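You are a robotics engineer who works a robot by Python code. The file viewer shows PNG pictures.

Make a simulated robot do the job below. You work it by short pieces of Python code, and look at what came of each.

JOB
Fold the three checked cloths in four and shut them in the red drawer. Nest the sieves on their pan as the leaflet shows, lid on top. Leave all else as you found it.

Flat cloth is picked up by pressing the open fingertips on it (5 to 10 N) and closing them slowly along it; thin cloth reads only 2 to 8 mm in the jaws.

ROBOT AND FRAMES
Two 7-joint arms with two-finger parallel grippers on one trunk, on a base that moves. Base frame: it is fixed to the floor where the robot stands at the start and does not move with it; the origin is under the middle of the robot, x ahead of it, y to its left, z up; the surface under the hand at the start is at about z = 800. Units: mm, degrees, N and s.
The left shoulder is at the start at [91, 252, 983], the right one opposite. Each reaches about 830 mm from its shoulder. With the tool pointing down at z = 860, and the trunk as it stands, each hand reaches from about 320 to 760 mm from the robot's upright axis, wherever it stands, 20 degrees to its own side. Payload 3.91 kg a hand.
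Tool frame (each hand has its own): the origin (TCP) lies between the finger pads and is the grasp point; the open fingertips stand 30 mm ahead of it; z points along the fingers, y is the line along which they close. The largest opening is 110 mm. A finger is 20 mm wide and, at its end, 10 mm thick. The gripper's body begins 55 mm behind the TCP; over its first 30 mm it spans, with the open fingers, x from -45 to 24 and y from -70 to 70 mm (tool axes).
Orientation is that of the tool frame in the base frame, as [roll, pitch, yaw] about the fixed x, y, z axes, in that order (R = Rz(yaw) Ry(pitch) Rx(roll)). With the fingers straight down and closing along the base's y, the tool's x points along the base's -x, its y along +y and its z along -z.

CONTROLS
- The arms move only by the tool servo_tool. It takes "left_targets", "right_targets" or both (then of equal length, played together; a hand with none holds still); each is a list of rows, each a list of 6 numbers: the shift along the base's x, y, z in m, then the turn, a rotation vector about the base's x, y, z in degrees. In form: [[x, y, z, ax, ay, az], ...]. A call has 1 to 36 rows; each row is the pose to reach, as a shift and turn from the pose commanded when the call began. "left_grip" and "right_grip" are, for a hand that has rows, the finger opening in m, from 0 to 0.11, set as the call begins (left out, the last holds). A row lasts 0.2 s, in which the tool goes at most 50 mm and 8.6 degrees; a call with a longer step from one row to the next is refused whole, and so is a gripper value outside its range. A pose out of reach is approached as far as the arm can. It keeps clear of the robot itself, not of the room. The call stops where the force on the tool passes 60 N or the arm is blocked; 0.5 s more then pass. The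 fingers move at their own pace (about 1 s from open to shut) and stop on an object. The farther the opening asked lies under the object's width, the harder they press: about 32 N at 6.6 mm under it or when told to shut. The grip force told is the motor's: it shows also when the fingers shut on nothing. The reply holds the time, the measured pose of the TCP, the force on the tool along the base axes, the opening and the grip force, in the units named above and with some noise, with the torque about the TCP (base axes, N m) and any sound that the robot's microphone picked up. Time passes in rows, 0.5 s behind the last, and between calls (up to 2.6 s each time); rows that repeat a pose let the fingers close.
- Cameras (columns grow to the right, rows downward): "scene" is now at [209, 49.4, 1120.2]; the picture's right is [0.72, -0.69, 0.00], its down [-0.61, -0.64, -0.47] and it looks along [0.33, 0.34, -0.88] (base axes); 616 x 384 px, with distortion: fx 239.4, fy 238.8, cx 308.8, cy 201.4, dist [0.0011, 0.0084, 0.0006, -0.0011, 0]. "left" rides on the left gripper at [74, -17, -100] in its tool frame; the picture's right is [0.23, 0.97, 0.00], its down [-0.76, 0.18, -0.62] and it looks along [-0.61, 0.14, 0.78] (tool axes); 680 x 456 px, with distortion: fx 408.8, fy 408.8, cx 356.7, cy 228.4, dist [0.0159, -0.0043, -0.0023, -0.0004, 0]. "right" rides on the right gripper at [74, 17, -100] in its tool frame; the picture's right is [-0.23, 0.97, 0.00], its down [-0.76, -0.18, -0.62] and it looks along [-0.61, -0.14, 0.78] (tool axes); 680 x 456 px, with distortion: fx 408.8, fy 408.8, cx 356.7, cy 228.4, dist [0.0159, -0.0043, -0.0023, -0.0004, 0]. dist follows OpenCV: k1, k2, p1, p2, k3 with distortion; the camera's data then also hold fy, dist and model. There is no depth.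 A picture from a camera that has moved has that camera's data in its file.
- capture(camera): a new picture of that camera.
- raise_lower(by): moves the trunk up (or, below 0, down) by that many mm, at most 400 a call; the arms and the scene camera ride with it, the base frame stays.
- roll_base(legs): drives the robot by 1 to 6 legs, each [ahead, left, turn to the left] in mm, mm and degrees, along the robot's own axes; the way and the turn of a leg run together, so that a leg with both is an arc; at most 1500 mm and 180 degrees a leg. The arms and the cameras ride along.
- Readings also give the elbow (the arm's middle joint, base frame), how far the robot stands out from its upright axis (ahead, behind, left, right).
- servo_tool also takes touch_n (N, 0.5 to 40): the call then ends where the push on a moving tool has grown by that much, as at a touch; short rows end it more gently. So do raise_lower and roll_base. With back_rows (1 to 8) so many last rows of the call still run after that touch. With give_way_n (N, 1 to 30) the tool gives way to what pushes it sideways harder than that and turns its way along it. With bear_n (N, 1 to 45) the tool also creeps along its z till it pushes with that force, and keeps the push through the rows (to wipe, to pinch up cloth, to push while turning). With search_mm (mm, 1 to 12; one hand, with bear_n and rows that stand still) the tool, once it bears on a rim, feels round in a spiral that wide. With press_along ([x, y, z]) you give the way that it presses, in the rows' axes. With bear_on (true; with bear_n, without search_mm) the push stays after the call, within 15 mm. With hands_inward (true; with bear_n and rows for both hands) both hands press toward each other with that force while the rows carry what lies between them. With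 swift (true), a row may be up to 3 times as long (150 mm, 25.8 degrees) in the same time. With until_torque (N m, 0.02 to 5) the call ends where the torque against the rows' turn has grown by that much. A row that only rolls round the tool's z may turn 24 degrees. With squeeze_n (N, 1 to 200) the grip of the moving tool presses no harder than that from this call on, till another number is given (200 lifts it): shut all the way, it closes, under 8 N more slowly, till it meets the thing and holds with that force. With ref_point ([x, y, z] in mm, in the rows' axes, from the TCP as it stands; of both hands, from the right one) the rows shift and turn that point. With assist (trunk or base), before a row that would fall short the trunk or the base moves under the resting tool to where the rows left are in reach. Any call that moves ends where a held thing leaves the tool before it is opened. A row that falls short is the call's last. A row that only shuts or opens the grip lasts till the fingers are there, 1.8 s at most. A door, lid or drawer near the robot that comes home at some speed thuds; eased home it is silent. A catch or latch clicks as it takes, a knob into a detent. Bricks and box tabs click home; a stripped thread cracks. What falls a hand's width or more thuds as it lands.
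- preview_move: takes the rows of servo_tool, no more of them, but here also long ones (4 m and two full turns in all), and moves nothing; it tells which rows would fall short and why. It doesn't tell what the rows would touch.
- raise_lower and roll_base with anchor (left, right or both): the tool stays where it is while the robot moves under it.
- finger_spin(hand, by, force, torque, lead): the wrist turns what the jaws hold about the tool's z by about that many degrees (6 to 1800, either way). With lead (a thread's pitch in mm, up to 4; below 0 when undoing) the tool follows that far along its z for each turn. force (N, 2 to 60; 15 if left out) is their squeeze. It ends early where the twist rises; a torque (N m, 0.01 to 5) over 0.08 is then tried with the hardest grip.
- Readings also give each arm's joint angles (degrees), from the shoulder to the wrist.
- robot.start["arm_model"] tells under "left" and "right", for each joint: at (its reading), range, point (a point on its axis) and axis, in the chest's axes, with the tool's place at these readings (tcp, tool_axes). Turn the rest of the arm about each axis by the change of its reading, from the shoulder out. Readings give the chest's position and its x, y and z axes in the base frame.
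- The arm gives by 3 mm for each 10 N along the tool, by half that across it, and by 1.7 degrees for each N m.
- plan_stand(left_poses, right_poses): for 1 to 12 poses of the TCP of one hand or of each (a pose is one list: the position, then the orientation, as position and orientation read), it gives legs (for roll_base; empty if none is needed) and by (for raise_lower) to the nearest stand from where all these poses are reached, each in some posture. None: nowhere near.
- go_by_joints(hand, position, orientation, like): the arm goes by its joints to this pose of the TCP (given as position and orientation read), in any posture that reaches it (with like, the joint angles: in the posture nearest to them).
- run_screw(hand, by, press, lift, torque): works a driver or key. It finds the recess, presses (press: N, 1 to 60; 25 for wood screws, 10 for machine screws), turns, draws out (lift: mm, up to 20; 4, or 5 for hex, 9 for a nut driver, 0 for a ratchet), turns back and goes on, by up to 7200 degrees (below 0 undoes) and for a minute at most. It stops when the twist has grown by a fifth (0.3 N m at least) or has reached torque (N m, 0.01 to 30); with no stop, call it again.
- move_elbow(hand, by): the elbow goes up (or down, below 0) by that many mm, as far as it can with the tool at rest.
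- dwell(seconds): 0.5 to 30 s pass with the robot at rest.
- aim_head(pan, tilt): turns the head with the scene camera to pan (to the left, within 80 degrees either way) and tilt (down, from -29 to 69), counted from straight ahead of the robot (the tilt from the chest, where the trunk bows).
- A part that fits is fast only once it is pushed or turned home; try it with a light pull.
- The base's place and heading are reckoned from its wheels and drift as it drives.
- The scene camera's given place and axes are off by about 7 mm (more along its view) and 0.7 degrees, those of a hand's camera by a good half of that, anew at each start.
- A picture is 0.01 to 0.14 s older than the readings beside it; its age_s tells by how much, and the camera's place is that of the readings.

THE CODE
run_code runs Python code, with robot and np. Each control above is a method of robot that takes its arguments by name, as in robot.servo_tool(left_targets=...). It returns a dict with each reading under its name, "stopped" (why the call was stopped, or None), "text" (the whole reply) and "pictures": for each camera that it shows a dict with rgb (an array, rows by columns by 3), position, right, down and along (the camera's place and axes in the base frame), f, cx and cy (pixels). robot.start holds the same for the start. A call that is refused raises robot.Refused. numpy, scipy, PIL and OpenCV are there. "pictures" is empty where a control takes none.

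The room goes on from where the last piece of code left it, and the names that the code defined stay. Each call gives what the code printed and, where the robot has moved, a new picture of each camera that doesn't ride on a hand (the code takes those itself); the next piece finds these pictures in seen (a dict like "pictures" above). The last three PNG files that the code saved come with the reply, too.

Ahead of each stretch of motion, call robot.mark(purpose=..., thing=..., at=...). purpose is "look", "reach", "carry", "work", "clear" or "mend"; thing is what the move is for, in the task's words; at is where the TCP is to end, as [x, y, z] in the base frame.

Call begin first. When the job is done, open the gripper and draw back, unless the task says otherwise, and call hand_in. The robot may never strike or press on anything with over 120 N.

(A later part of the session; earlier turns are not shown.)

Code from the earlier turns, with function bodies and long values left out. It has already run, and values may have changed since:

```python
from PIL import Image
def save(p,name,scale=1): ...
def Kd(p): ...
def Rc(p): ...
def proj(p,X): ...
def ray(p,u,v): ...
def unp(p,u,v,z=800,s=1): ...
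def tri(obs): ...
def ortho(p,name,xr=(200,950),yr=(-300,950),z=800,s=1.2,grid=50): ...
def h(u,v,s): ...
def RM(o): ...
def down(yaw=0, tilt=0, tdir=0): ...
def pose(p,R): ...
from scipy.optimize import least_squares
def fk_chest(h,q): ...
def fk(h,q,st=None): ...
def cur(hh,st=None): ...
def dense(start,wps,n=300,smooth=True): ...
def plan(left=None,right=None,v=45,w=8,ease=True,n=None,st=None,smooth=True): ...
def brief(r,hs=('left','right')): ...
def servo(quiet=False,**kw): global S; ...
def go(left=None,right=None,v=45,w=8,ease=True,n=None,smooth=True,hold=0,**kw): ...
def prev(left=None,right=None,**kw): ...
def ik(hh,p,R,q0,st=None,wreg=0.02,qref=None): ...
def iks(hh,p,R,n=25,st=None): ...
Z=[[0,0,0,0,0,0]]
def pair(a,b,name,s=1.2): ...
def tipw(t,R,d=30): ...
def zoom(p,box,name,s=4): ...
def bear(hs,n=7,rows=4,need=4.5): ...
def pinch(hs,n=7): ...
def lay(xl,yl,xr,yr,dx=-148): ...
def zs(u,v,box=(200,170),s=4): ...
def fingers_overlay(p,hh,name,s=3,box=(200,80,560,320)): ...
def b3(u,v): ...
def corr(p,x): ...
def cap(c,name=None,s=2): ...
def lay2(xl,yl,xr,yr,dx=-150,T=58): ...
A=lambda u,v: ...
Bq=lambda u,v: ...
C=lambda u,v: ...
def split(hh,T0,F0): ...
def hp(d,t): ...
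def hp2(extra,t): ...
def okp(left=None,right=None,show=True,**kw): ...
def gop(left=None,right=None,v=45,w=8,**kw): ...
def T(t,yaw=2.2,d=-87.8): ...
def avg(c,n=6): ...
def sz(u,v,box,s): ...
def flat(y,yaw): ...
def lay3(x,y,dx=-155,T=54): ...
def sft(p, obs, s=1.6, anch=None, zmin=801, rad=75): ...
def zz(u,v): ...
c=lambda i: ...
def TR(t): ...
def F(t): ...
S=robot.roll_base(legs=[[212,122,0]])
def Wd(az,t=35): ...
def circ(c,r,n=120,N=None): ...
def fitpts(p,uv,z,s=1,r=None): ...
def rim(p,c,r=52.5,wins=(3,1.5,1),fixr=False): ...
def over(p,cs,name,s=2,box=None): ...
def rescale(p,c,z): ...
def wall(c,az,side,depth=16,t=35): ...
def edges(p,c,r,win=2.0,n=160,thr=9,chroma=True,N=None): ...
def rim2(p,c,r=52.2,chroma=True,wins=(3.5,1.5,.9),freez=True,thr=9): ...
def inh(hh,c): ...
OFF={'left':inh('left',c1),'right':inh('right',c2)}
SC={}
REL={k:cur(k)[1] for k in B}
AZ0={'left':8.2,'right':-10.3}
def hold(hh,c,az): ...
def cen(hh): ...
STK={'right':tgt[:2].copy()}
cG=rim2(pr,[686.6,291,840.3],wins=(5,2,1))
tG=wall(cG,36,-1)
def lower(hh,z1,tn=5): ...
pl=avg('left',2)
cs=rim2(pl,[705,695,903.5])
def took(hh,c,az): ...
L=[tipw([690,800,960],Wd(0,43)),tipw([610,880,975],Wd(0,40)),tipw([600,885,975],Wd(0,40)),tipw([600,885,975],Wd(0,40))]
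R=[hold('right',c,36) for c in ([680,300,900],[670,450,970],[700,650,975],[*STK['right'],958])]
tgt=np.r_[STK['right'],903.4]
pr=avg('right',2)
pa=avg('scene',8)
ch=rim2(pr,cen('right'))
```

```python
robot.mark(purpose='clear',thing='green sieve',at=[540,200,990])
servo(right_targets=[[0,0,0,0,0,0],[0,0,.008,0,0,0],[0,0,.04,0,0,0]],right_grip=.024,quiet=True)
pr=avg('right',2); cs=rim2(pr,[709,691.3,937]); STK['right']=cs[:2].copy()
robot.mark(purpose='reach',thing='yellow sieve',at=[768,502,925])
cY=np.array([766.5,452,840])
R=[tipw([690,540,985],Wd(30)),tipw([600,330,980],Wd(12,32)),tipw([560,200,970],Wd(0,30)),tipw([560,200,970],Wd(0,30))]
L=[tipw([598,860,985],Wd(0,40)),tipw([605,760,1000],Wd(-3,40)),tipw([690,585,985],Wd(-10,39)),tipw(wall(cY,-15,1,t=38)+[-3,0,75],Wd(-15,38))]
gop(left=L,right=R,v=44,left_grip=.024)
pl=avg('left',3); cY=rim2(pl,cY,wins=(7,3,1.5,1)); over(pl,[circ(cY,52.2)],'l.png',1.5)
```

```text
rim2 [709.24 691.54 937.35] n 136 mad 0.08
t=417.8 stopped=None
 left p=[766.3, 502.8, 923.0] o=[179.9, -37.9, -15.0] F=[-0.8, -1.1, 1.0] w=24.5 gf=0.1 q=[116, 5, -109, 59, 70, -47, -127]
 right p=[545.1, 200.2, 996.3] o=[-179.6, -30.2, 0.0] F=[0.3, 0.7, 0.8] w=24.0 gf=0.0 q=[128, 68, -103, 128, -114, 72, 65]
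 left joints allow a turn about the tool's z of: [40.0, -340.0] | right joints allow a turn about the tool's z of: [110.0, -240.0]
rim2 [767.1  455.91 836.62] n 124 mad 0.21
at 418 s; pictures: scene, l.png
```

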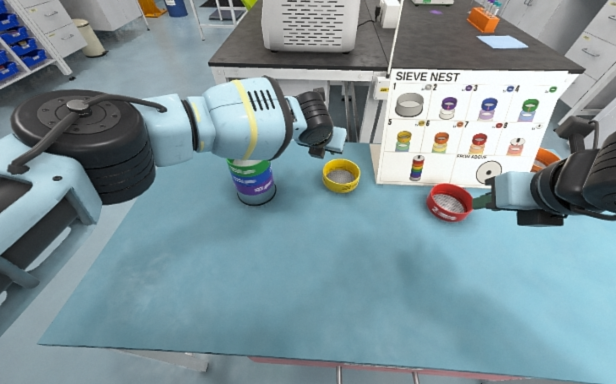

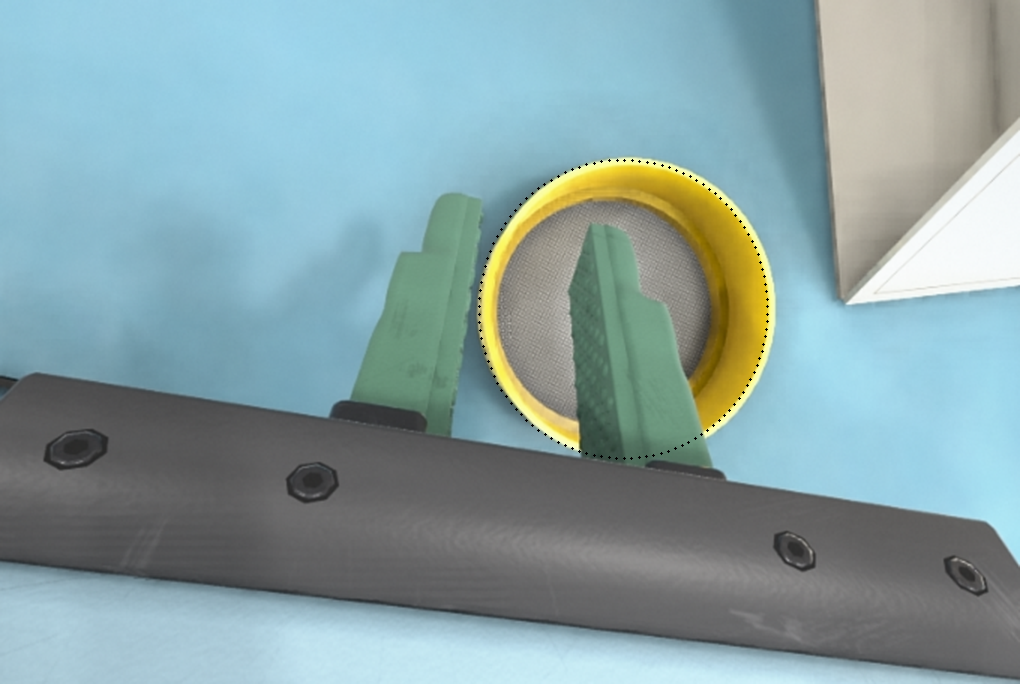

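```python
def warm(p):
    q=dict(p); im=p['rgb'].astype(float); f=np.clip((im[...,0]-im[...,2]+15)*2.5+128,0,255); q['rgb']=np.stack([f]*3,-1); return q
cY=rim2(warm(pl),[767,455,840],chroma=False,wins=(4,2,1))
tY=wall(cY,-15,1,t=38)
gop(left=[tipw(tY+[-2,0,38],Wd(-15,38)),tipw(tY,Wd(-15,38))],v=28,quiet=True)
pl=avg('left',2); cY=rim2(warm(pl),cY,chroma=False,wins=(4,2,1))
servo(left_targets=Z,left_grip=0)
def took(hh,c,az,w=False):
    p=avg(hh,3); c=rim2(warm(p),c,chroma=False) if w else rim2(p,c); OFF[hh]=inh(hh,c); REL[hh]=cur(hh)[1]; AZ0[hh]=az; print(OFF[hh].round(1),S[hh+'_grip_width']); return p
pl=took('left',cY,-15,True); over(pl,[circ(cen('left'),52.2)],'l.png',1.5)
```

```text
rim2 [766.88 455.3  841.13] n 128 mad 0.09
rim2 [766.48 453.91 839.44] n 100 mad 0.10
t=419.5 stopped=None
 left p=[770.6, 506.6, 849.1] o=[-180.0, -38.0, -15.1] F=[-1.0, -1.8, 1.0] w=4.9 gf=32.1 q=[109, 2, -112, 51, 67, -40, -127]
 left joints allow a turn about the tool's z of: [50.0, -340.0]
rim2 [767.4  456.81 840.29] n 105 mad 0.03
[ 2.4 48.9 13. ] 4.9
at 420 s; pictures: scene, l.png
```

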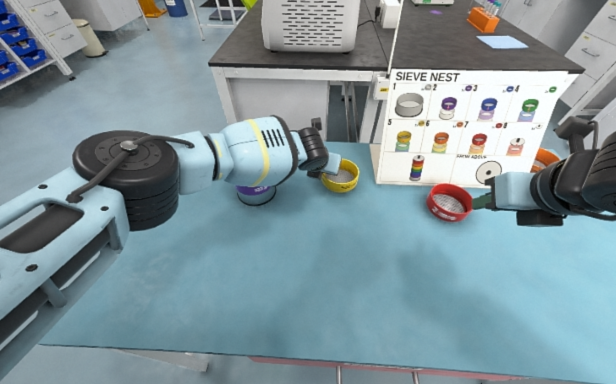

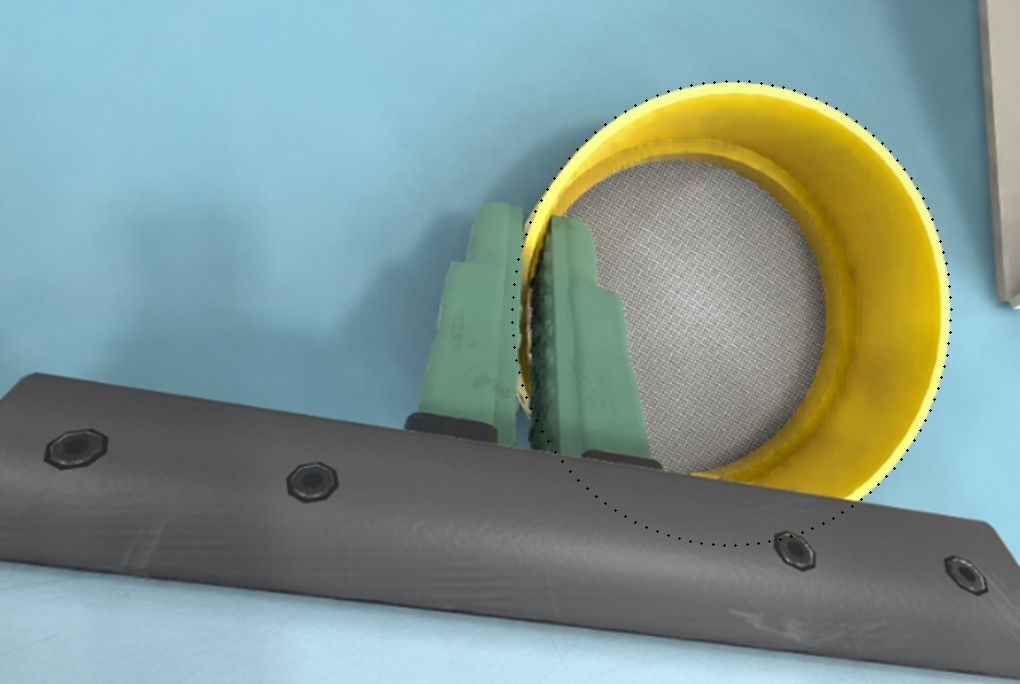

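```python
robot.mark(purpose='carry',thing='yellow sieve (onto the green one)',at=hold('left',[705,695,980],-2)[0].round().tolist())
gop(left=[hold('left',c,a) for c,a in (([762,462,930],-14),([735,520,995],-8),([708,615,1000],-2))],v=42,quiet=True)
pl=avg('left',3); ch=rim2(warm(pl),cen('left'),chroma=False); print(ch-cen('left')); OFF['left']=inh('left',ch)
cs=rim2(pl,[705.4,695.3,936],wins=(4,2,1)); over(pl,[circ(cs,52.2),circ(ch,52.2)],'l.png',1.5)
```

```text
rim2 [ 708.14  614.66 1000.25] n 105 mad 0.01
[ 0.32177819 -0.23478719  0.1698812 ]
rim2 [706.51 695.2  936.94] n 89 mad 0.01
at 422 s; pictures: scene, l.png
```

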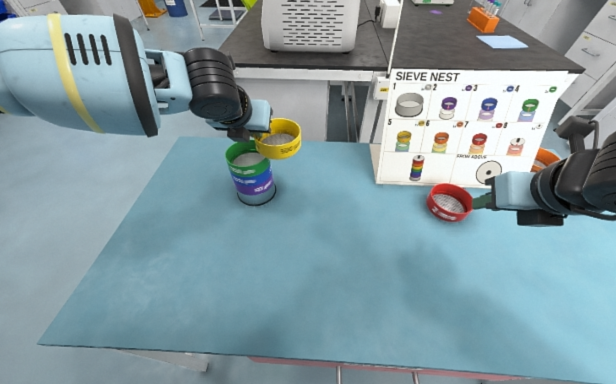

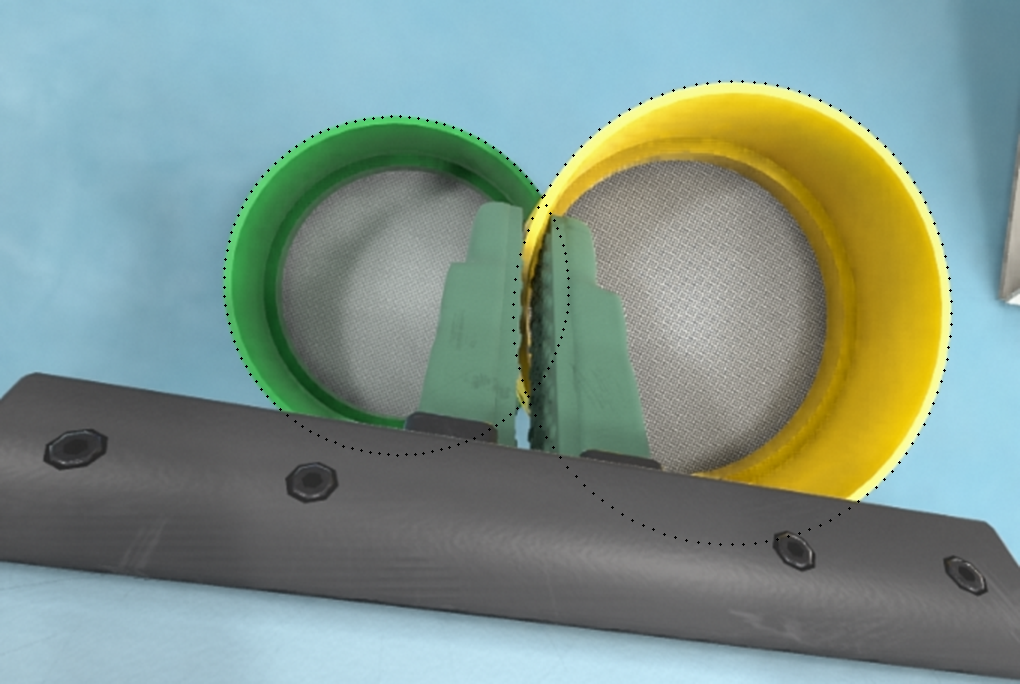

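```python
STK['left']=np.array([706.2,695.4])
gop(left=[hold('left',[706,688,997],-2),hold('left',[*STK['left'],990],-2),hold('left',[*STK['left'],982],-2)],v=26,quiet=True); print(cen('left').round(1))
def lower(hh,z1,tn=5):
    e=np.r_[STK[hh]-cen(hh)[:2]]/1000*.7
    n=int(np.ceil((cen(hh)[2]-z1)/3)); rows=[[e[0],e[1],-.003*(i+1),0,0,0] for i in range(n)]
    r=servo(quiet=True,**{hh+'_targets':rows},touch_n=tn); print('rim centre now',cen(hh).round(1),'F',r[hh+'_force'],'T',r[hh+'_wrist_torque'],'stopped',bool(r['stopped']))
lower('left',961)
pl=avg('left',2); pa=avg('scene',8); zoom(pa,(195,105,305,215),'s.png',8); ch=rim2(warm(pl),cen('left'),chroma=False)
```

```text
[707.  695.  981.2]
t=424.9 stopped=stopped in row 6 (left hand): the force on the tool changed by as much as was asked; the commanded pose now lies on the row's line, as far along as the tool got
 left p=[697.8, 745.4, 979.2] o=[-179.9, -38.0, -2.1] F=[-0.8, -1.3, 0.7] w=4.9 gf=31.5 q=[130, 43, -115, 98, 64, -52, -115]
 left joints allow a turn about the tool's z of: [70.0, -360.0] | stopped in row 6 (left hand): the force on the tool changed by as much as was asked; the commanded pose now lies on the row's line, as far along as the tool got
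rim centre now [706.3 696.  970.5] F [-0.8, -1.3, 0.7] T [0.21, 0.07, 0.07] stopped True
rim2 [706.2  695.92 970.45] n 106 mad 0.02
at 425 s; pictures: scene, s.png
```

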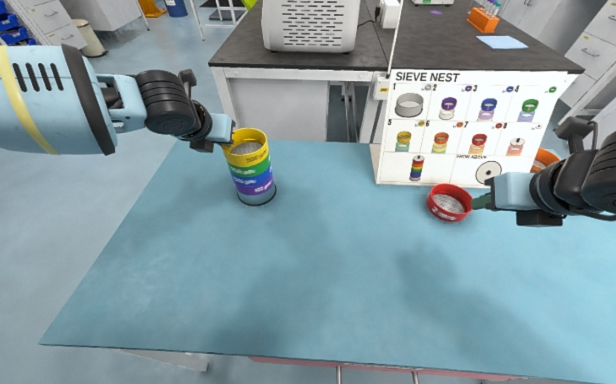

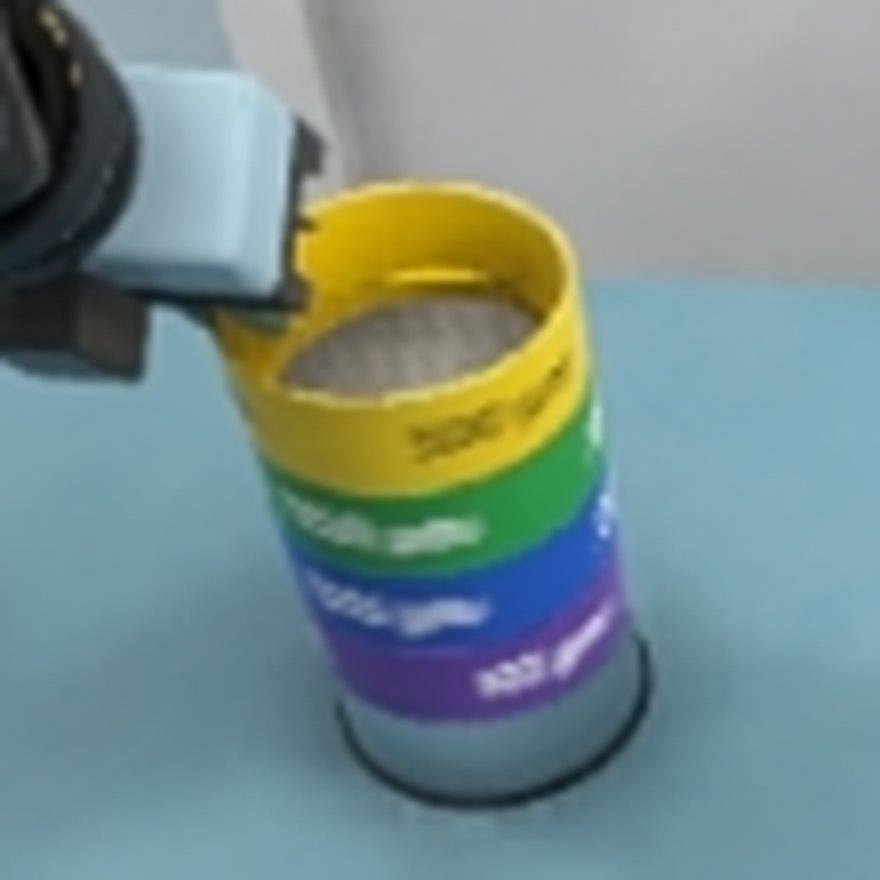

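```python
robot.mark(purpose='clear',thing='yellow sieve',at=[550,610,1040])
servo(left_targets=[[0,0,0,0,0,0],[0,0,.008,0,0,0],[0,0,.04,0,0,0]],left_grip=.024,quiet=True)
pl=avg('left',2); cs=rim2(warm(pl),[706.3,696,970],chroma=False); STK['left']=cs[:2].copy()
gop(left=[tipw([640,730,1025],Wd(-2,37)),tipw([570,610,1015],Wd(-8,35))],v=44,quiet=True)
pa0=avg('scene',10); SC['top']=rim2(pa0,[706.6,702,971],52.5,chroma=False,wins=(5,3),freez=False,thr=5)
robot.mark(purpose='reach',thing='orange sieve and red sieve',at=[560,-180,996])
S=robot.roll_base(legs=[[15,-385,0]]); brief(S); print([l for l in S['text'].split('\n') if l.startswith(('robot x','chest p'))])
pa=avg('scene',10); ortho(pa,'o.png',(600,960),(-280,330),840,2); save(pa,'s.png',2)
```

```text
rim2 [706.52 696.23 970.51] n 112 mad 0.01
rim2 [709.06 701.61 971.  ] n 61 mad 1.04
t=431.8 stopped=None
 left p=[570.8, 216.4, 1039.3] o=[179.8, -35.1, -7.5] F=[-0.7, -1.5, 0.8] w=24.0 gf=0.0 q=[140, 36, -109, 124, 68, -70, -94]
 right p=[565.5, -195.8, 996.1] o=[-179.5, -30.2, 0.4] F=[0.2, 0.6, 0.8] w=24.0 gf=0.1 q=[128, 68, -103, 128, -114, 72, 65]
['robot x, y, heading: [73.8, 98.1, 0.7]', 'chest position: [115.9, 97.8, 1161.9]']
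at 432 s; pictures: scene, o.png, s.png
```

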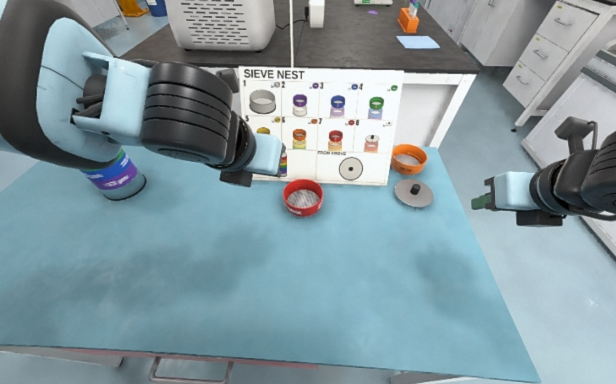

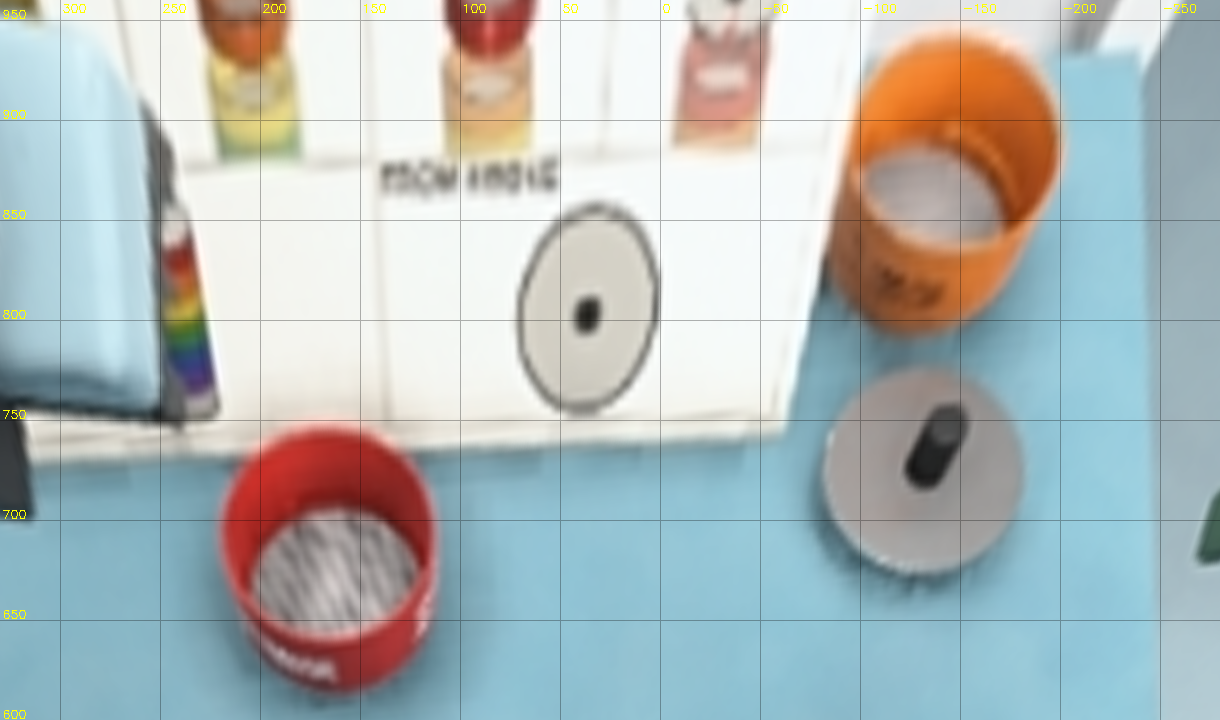

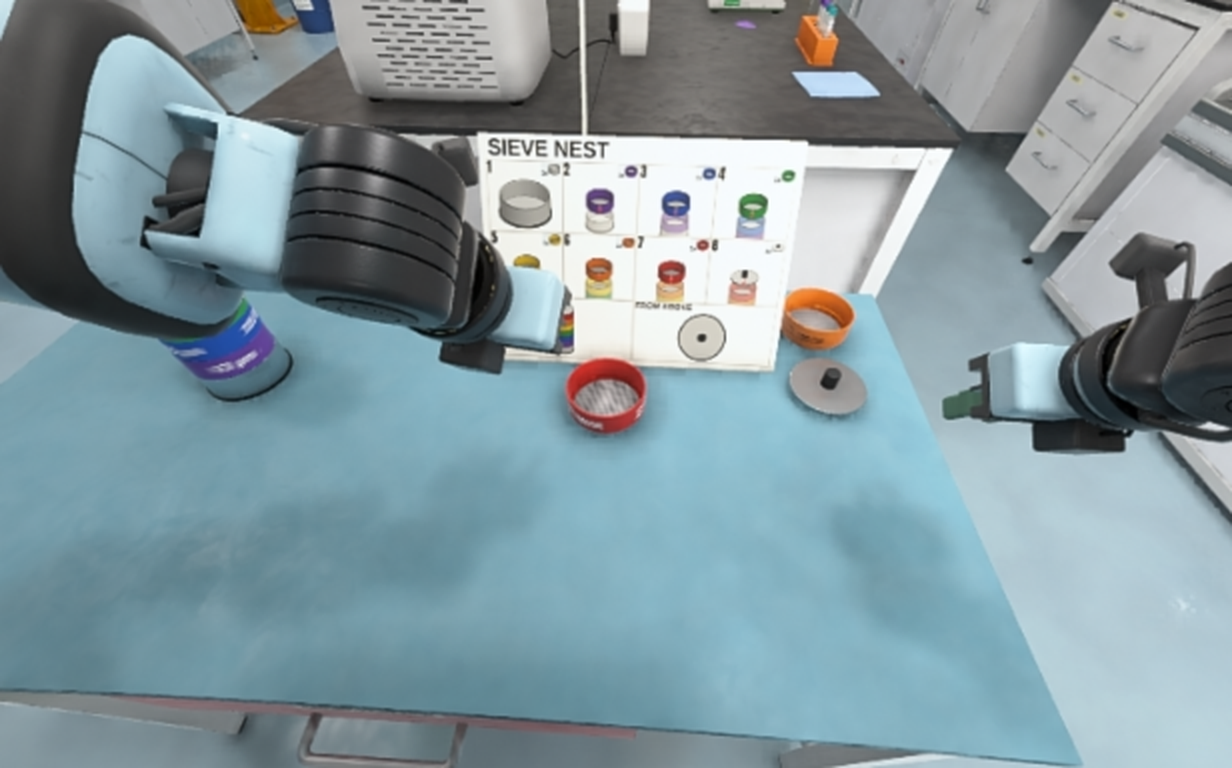

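```python
cO=np.array([885,-153,840.]); cR=np.array([691,160,840.])
robot.mark(purpose='reach',thing='orange sieve and red sieve',at=tipw(wall(cO,-2,-1,t=43),Wd(-2,43))[0].round().tolist())
L=[tipw([660,212,960],Wd(-6)),tipw(wall(cR,-5,1)+[-3,0,70],Wd(-5))]
R=[tipw([780,-200,940],Wd(-1,39)),tipw(wall(cO,-2,-1,t=43)+[-3,0,70],Wd(-2,43))]
gop(left=L,right=R,v=44,quiet=True)
pl=avg('left',3); pr=avg('right',3)
cR=rim2(pl,cR,wins=(8,4,2,1)); cO=rim2(pr,cO,wins=(8,4,2,1))
a=over(pl,[circ(cR,52.2)],None,1.3); b=over(pr,[circ(cO,52.2)],None,1.3); Image.fromarray(np.hstack([a,b])).save('b.png')
```

```text
rim2 [690.85 162.07 837.97] n 138 mad 0.09
rim2 [ 881.97 -153.25  838.93] n 126 mad 0.16
at 434 s; pictures: scene, b.png
```

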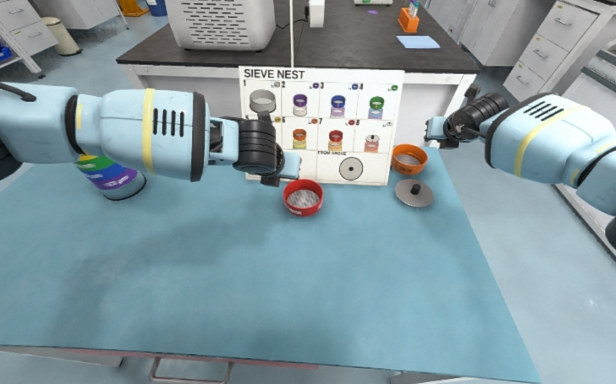

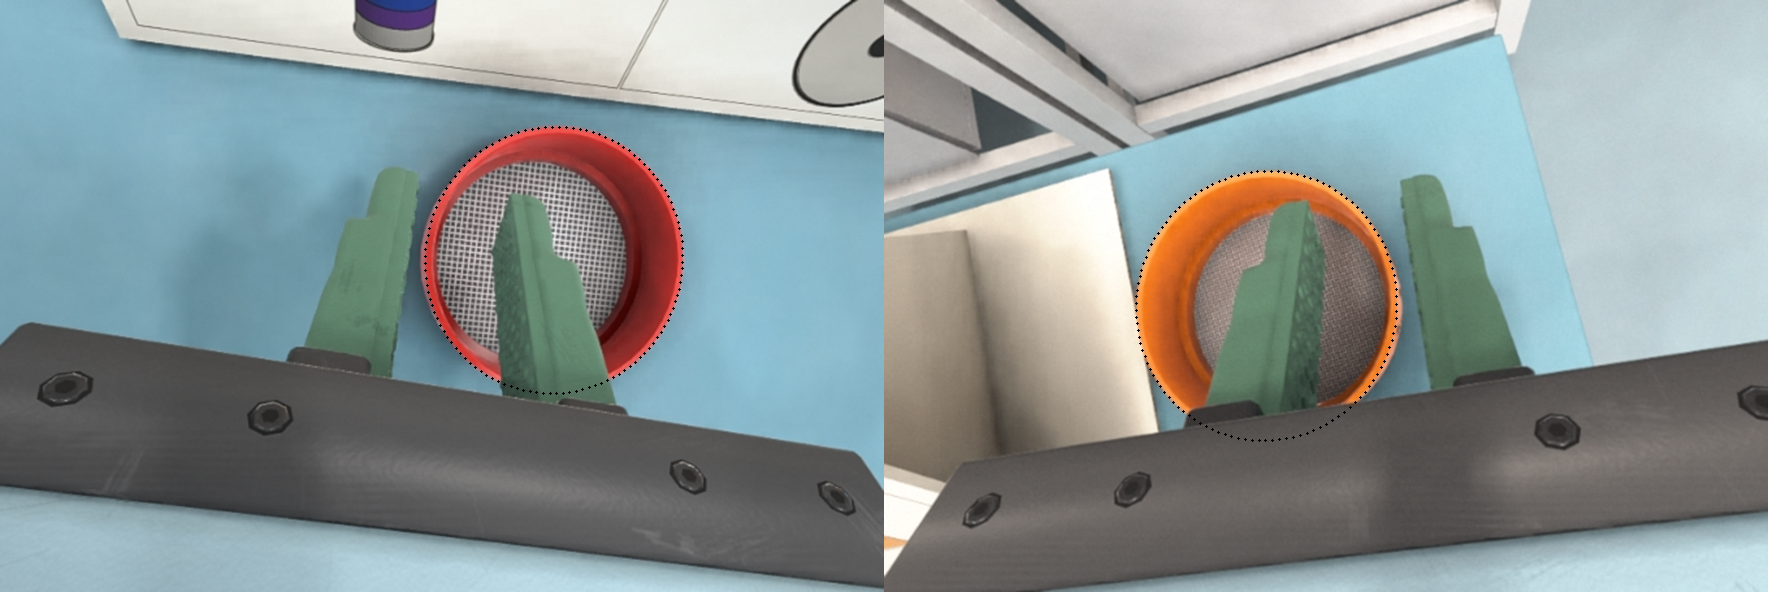

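```python
cR[2]=839; tR=wall(cR,-5,1); tO=wall(cO,-2,-1,t=43)
gop(left=[tipw(tR+[-2,0,36],Wd(-5)),tipw(tR,Wd(-5))],right=[tipw(tO+[-2,0,36],Wd(-2,43)),tipw(tO,Wd(-2,43))],v=28)
servo(left_targets=Z,right_targets=Z,left_grip=0,right_grip=0)
pl=took('left',cR,-5); pr=took('right',cO,-2)
a=over(pl,[circ(cen('left'),52.2)],None,1.3); b=over(pr,[circ(cen('right'),52.2)],None,1.3); Image.fromarray(np.hstack([a,b])).save('b.png')
```

```text
t=435.4 stopped=None
 left p=[684.4, 212.8, 847.3] o=[180.0, -35.0, -5.1] F=[-0.6, -1.3, 0.9] w=24.0 gf=0.1 q=[116, 24, -117, 92, 49, -53, -95]
 right p=[870.6, -203.0, 844.4] o=[-179.7, -42.6, -2.1] F=[0.5, 0.8, 0.8] w=24.0 gf=0.0 q=[102, 21, -98, 34, -107, 33, 29]
 left joints allow a turn about the tool's z of: [100.0, -350.0] | right joints allow a turn about the tool's z of: [150.0, -200.0]
t=436.1 stopped=None
 left p=[684.4, 213.2, 847.1] o=[-179.8, -35.0, -5.2] F=[-0.6, -0.9, 0.9] w=4.9 gf=31.6 q=[116, 24, -117, 92, 49, -53, -95]
 right p=[870.5, -202.8, 844.0] o=[-179.9, -42.6, -2.5] F=[0.2, 0.7, 0.7] w=5.8 gf=32.0 q=[102, 21, -98, 35, -108, 33, 31]
 left joints allow a turn about the tool's z of: [100.0, -350.0] | right joints allow a turn about the tool's z of: [150.0, -200.0]
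rim2 [689.6  162.99 838.29] n 105 mad 0.04
[ 2.9 49.6 12.6] 4.9
rim2 [ 881.59 -152.88  839.07] n 110 mad 0.10
[  3.2 -50.3   9.7] 5.8
at 436 s; pictures: scene, b.png
```

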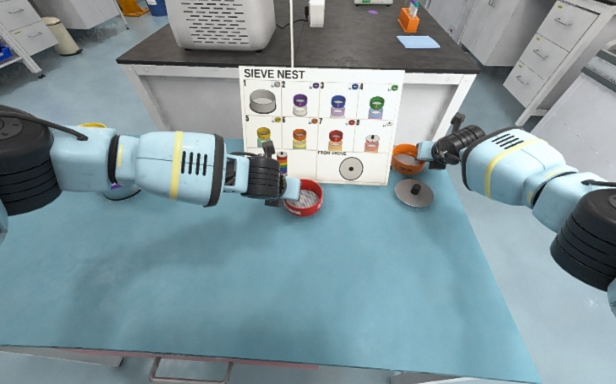

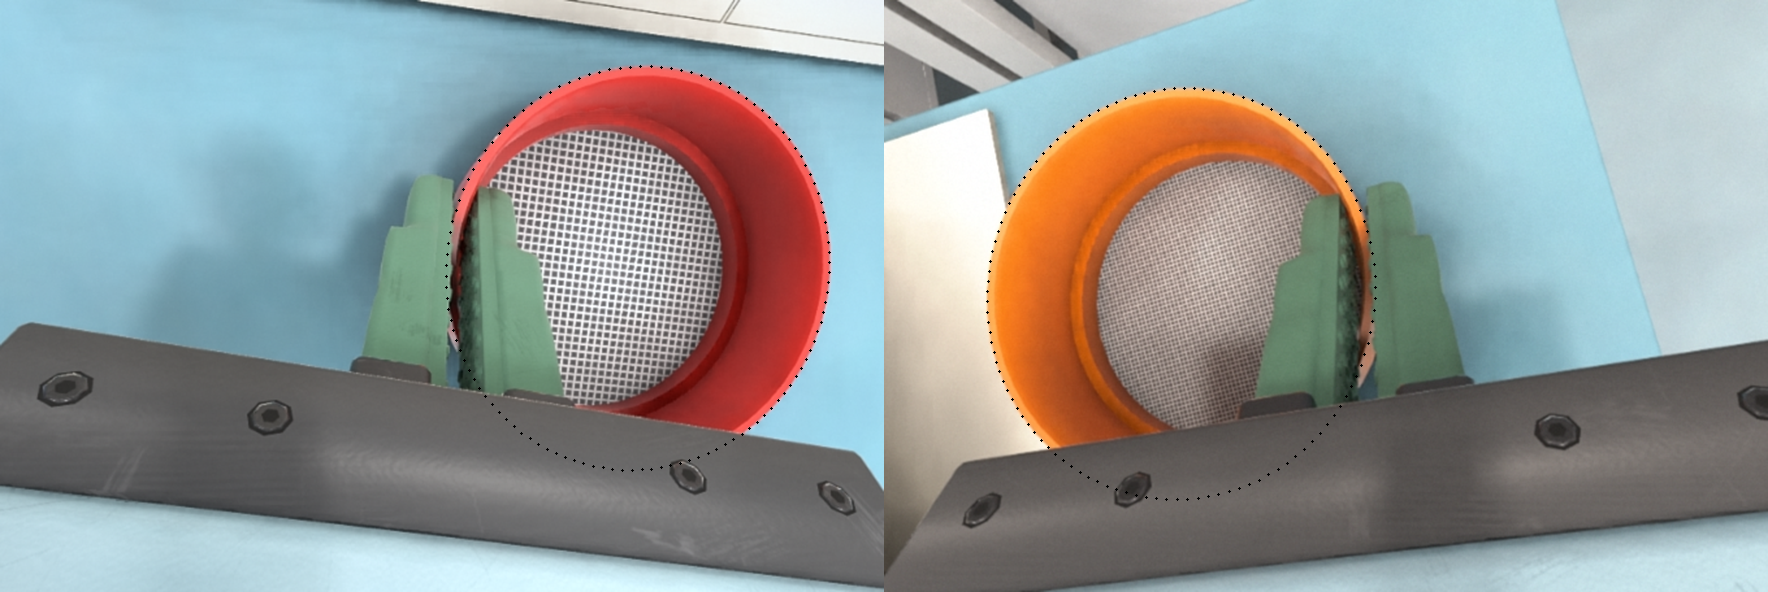

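```python
robot.mark(purpose='carry',thing='orange sieve and red sieve (to the stack)',at=[730,645,1030])
L=[hold('left',c,a) for c,a in (([680,168,900],-5),([645,290,1010],-3),([620,490,1085],0))]
R=[hold('right',c,a) for c,a in (([876,-160,905],-2),([770,-160,985],3),([665,-90,1040],14))]
gop(left=L,right=R,v=42,quiet=True)
S=robot.roll_base(legs=[[0,400,0]]); brief(S); print([l for l in S['text'].split('\n') if l.startswith(('robot x','chest p'))])
pa=avg('scene',12); over(pa,[circ(SC['pan']+[0,0,131],52.5,40),circ(SC['pan']-[0,0,38],56,40)],'s.png',8,(195,105,305,215))
```

```text
t=443.1 stopped=None
 left p=[605.2, 949.8, 1093.5] o=[180.0, -34.8, -0.1] F=[-0.3, -1.2, -0.7] w=4.9 gf=31.9 q=[149, 76, -112, 108, 83, -68, -147]
 right p=[662.6, 269.2, 1045.2] o=[-179.8, -42.9, 13.8] F=[0.7, 1.1, -0.1] w=5.8 gf=31.6 q=[127, 56, -99, 112, -116, 58, 52]
['robot x, y, heading: [70.5, 507.3, 0.8]', 'chest position: [110.8, 508.1, 1161.3]']
at 443 s; pictures: scene, s.png
```

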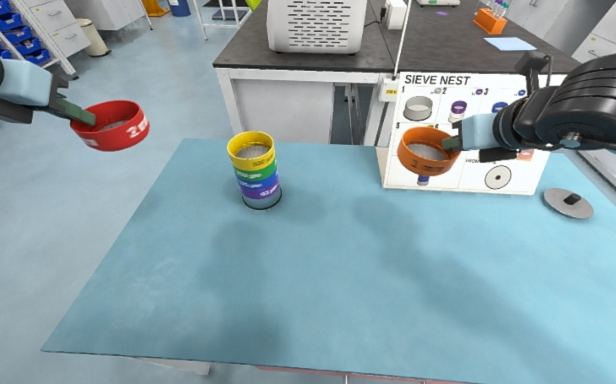

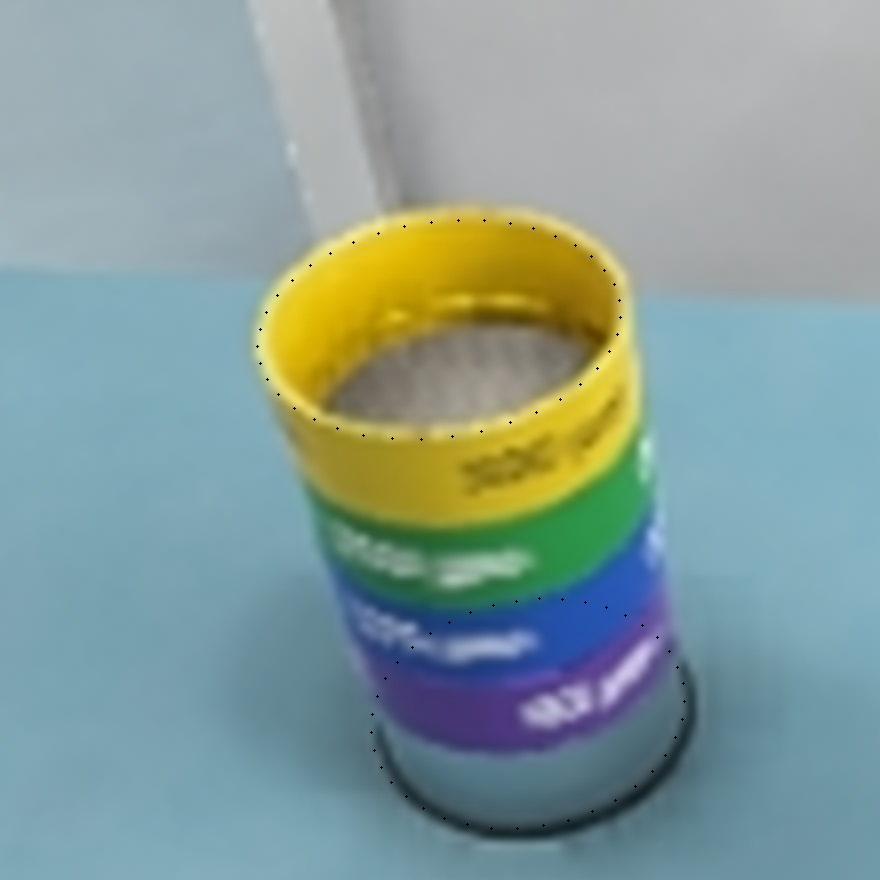

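```python
top=rim2(pa,[709,701.6,971],52.5,chroma=False,wins=(5,3),freez=False,thr=5)
STK['right']=STK['right']+(top-SC['top'])[:2]; STK['left']=STK['left']+(top-SC['top'])[:2]; print(STK)
robot.mark(purpose='carry',thing='orange sieve (onto the yellow one)',at=hold('right',[*STK['right'],1003],36)[0].round().tolist())
gop(right=[hold('right',c,a) for c,a in (([690,560,1045],28),([705,675,1040],35),([*STK['right'],1028],36))],v=42,quiet=True)
pr=avg('right',3); ch=rim2(pr,cen('right')); print(ch-cen('right')); OFF['right']=inh('right',ch)
tgt=np.r_[STK['right'],970.4]; over(pr,[circ(tgt,52.2,180),circ(tgt,49.5,180)],'r.png',5,(290,70,440,320))
pa=avg('scene',12); cs=rim2(pa,[709,701,1029],52.5,chroma=False,wins=(6,4,3),freez=False,thr=5); print('scene: stack - held',(top-cs).round(1))
over(pa,[circ(cs,52.5,40),circ(top,52.5,40)],'s.png',8,(195,85,305,215))
```

```text
rim2 [709.74 703.32 971.  ] n 124 mad 0.30
{'right': array([709.92164986, 693.2583558 ]), 'left': array([707.20552752, 697.940939  ])}
rim2 [ 710.4   692.39 1027.32] n 110 mad 0.03
[ 0.69631477  0.40864897 -0.17112897]
rim2 [ 710.27  702.4  1029.  ] n 110 mad 0.65
scene: stack - held [ -0.5   0.9 -58. ]
at 446 s; pictures: scene, r.png, s.png
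```

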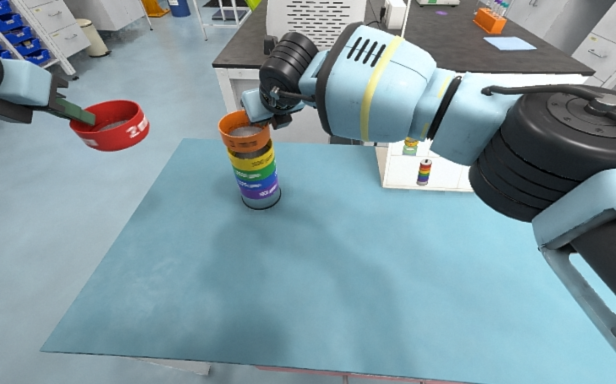

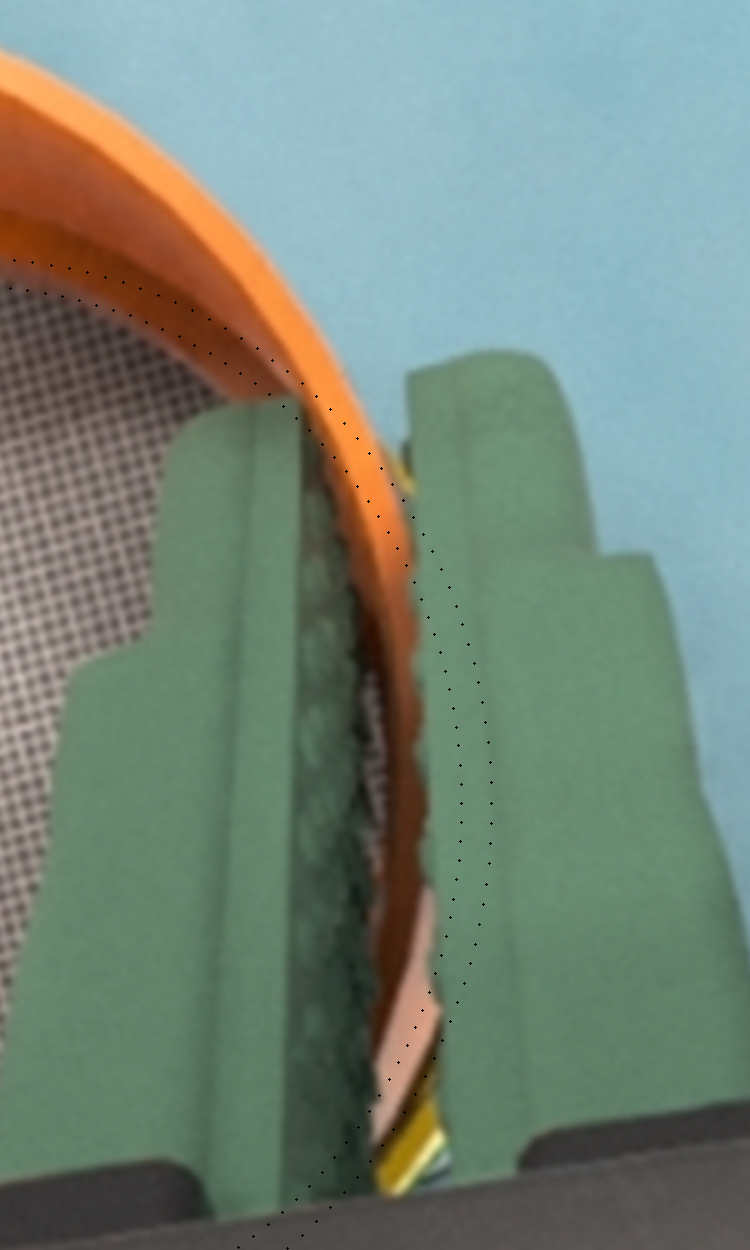

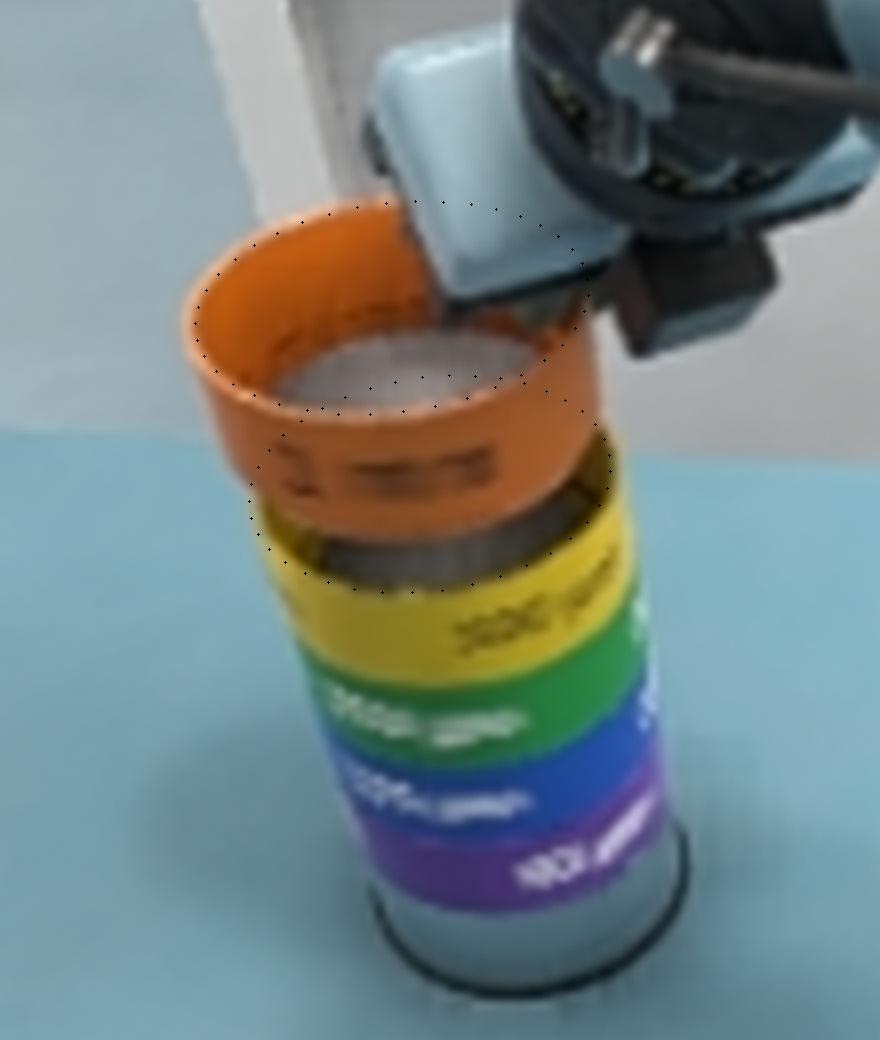

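```python
for z in (968.5,970.4,972):
    uv=[sz(404,468,(290,70),5),sz(416,1163,(290,70),5)]
    X=np.array([unp(pr,u,v,z)[:2] for u,v in uv]); q=least_squares(lambda q:np.linalg.norm(X-q,axis=1)-52.2,STK['right']).x; print(z,q.round(1))
zoom(avg('right',6),(345,140,395,320),'r.png',7)
print(cen('right'))
```

```text
968.5 [710.1 689.9]
970.4 [710.  689.8]
972 [709.9 689.8]
[ 710.40260556  692.39238147 1027.31856069]
at 446 s; pictures: r.png
```

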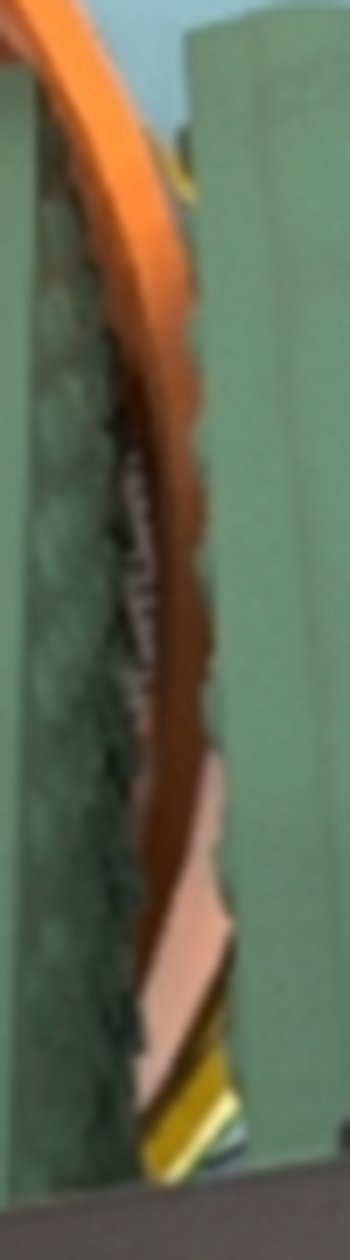

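```python
STK['right']=np.array([710.0,690.2])
go(right=[hold('right',[*STK['right'],1014],36)],v=14,quiet=True); print(cen('right').round(1))
lower('right',994)
pr=avg('right',2); pa=avg('scene',8); zoom(pa,(195,85,305,215),'s.png',8); ch=rim2(pr,cen('right'))
```

```text
[ 709.9  689.6 1013.7]
t=448.1 stopped=stopped in row 6 (right hand): the force on the tool changed by as much as was asked; the commanded pose now lies on the row's line, as far along as the tool got
 right p=[731.7, 644.2, 1009.5] o=[179.7, -42.5, 35.8] F=[0.8, 0.7, 1.9] w=5.8 gf=32.0 q=[117, -4, -94, 59, -110, 51, 37]
 right joints allow a turn about the tool's z of: [160.0, -210.0] | stopped in row 6 (right hand): the force on the tool changed by as much as was asked; the commanded pose now lies on the row's line, as far along as the tool got
rim centre now [ 710.4  690.7 1004.1] F [0.8, 0.7, 1.9] T [-0.22, 0.15, 0.0] stopped True
rim2 [ 710.49  690.55 1003.74] n 111 mad 0.09
at 448 s; pictures: scene, s.png
```

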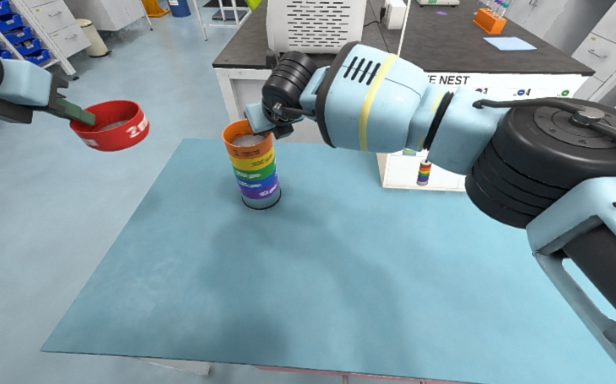

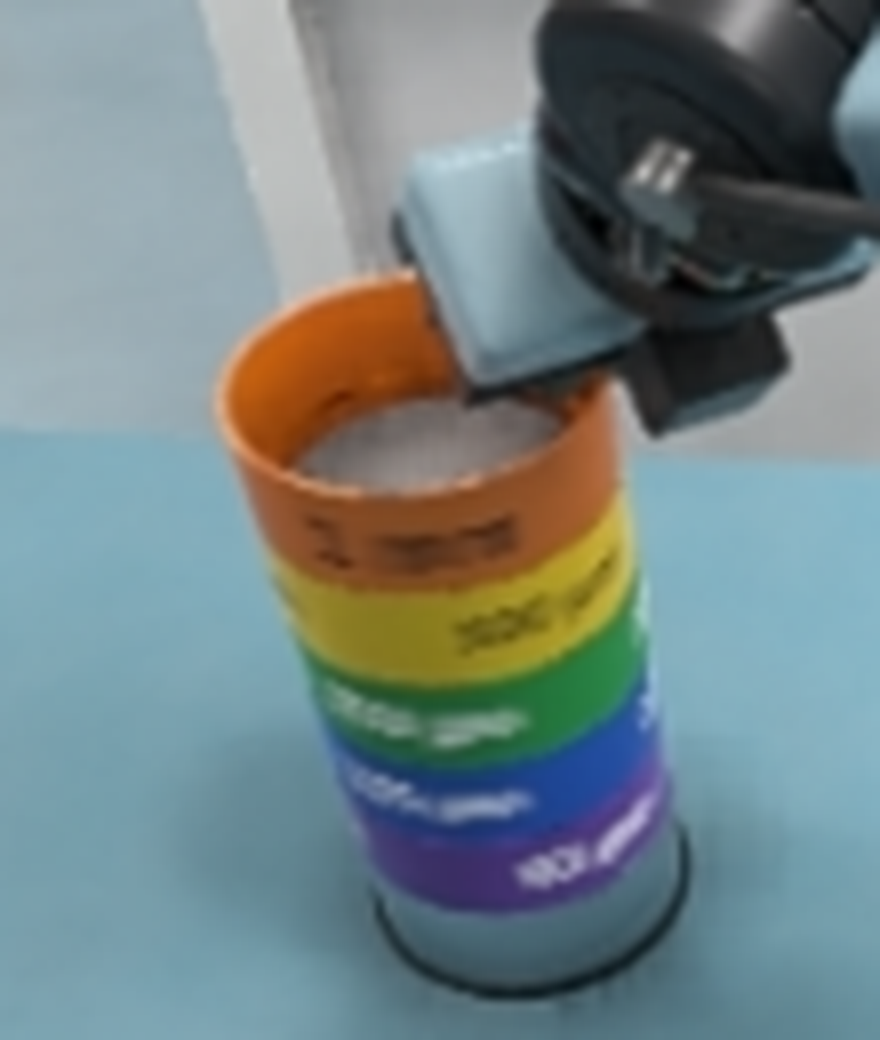

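```python
robot.mark(purpose='clear',thing='orange sieve',at=[731,644,1050])
servo(right_targets=[[0,0,0,0,0,0],[0,0,.008,0,0,0],[0,0,.04,0,0,0]],right_grip=.024,quiet=True)
pr=avg('right',2); cs=rim2(pr,[710.4,690.6,1003.7]); STK['right']=cs[:2].copy()
STK['left']=STK['right']+[-2.7,4.0]
robot.mark(purpose='carry',thing='red sieve (onto the orange one); right hand to the lid',at=hold('left',[*STK['left'],1037],-2)[0].round().tolist())
R=[tipw([690,520,1045],Wd(28,42)),tipw([650,250,1010],Wd(3,42)),tipw([690,-40,945],Wd(-18,42)),tipw([745,-148,895],Wd(-26,42))]
L=[hold('left',c,a) for c,a in (([625,890,1085],0),([650,830,1085],-1),([690,740,1078],-2),([*STK['left'],1061],-2))]
gop(left=L,right=R,v=44,right_grip=.05,quiet=True)
pl=avg('left',4); ch=rim2(pl,cen('left')); print(ch-cen('left')); OFF['left']=inh('left',ch)
tgt=np.r_[STK['left'],1003.5]; over(pl,[circ(tgt,52.2,240),circ(tgt,49.5,240)],'l.png',5,(290,70,450,320))
pr=avg('right',3); save(pr,'r.png',2)
pa=avg('scene',10); zoom(pa,(520,170,616,240),'s.png',10)
```

```text
rim2 [ 710.47  690.66 1003.61] n 126 mad 0.09
rim2 [ 708.08  693.41 1060.56] n 94 mad 0.22
[ 0.77229541 -1.27750634 -0.72822514]
at 454 s; pictures: scene, l.png, r.png, s.png
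```

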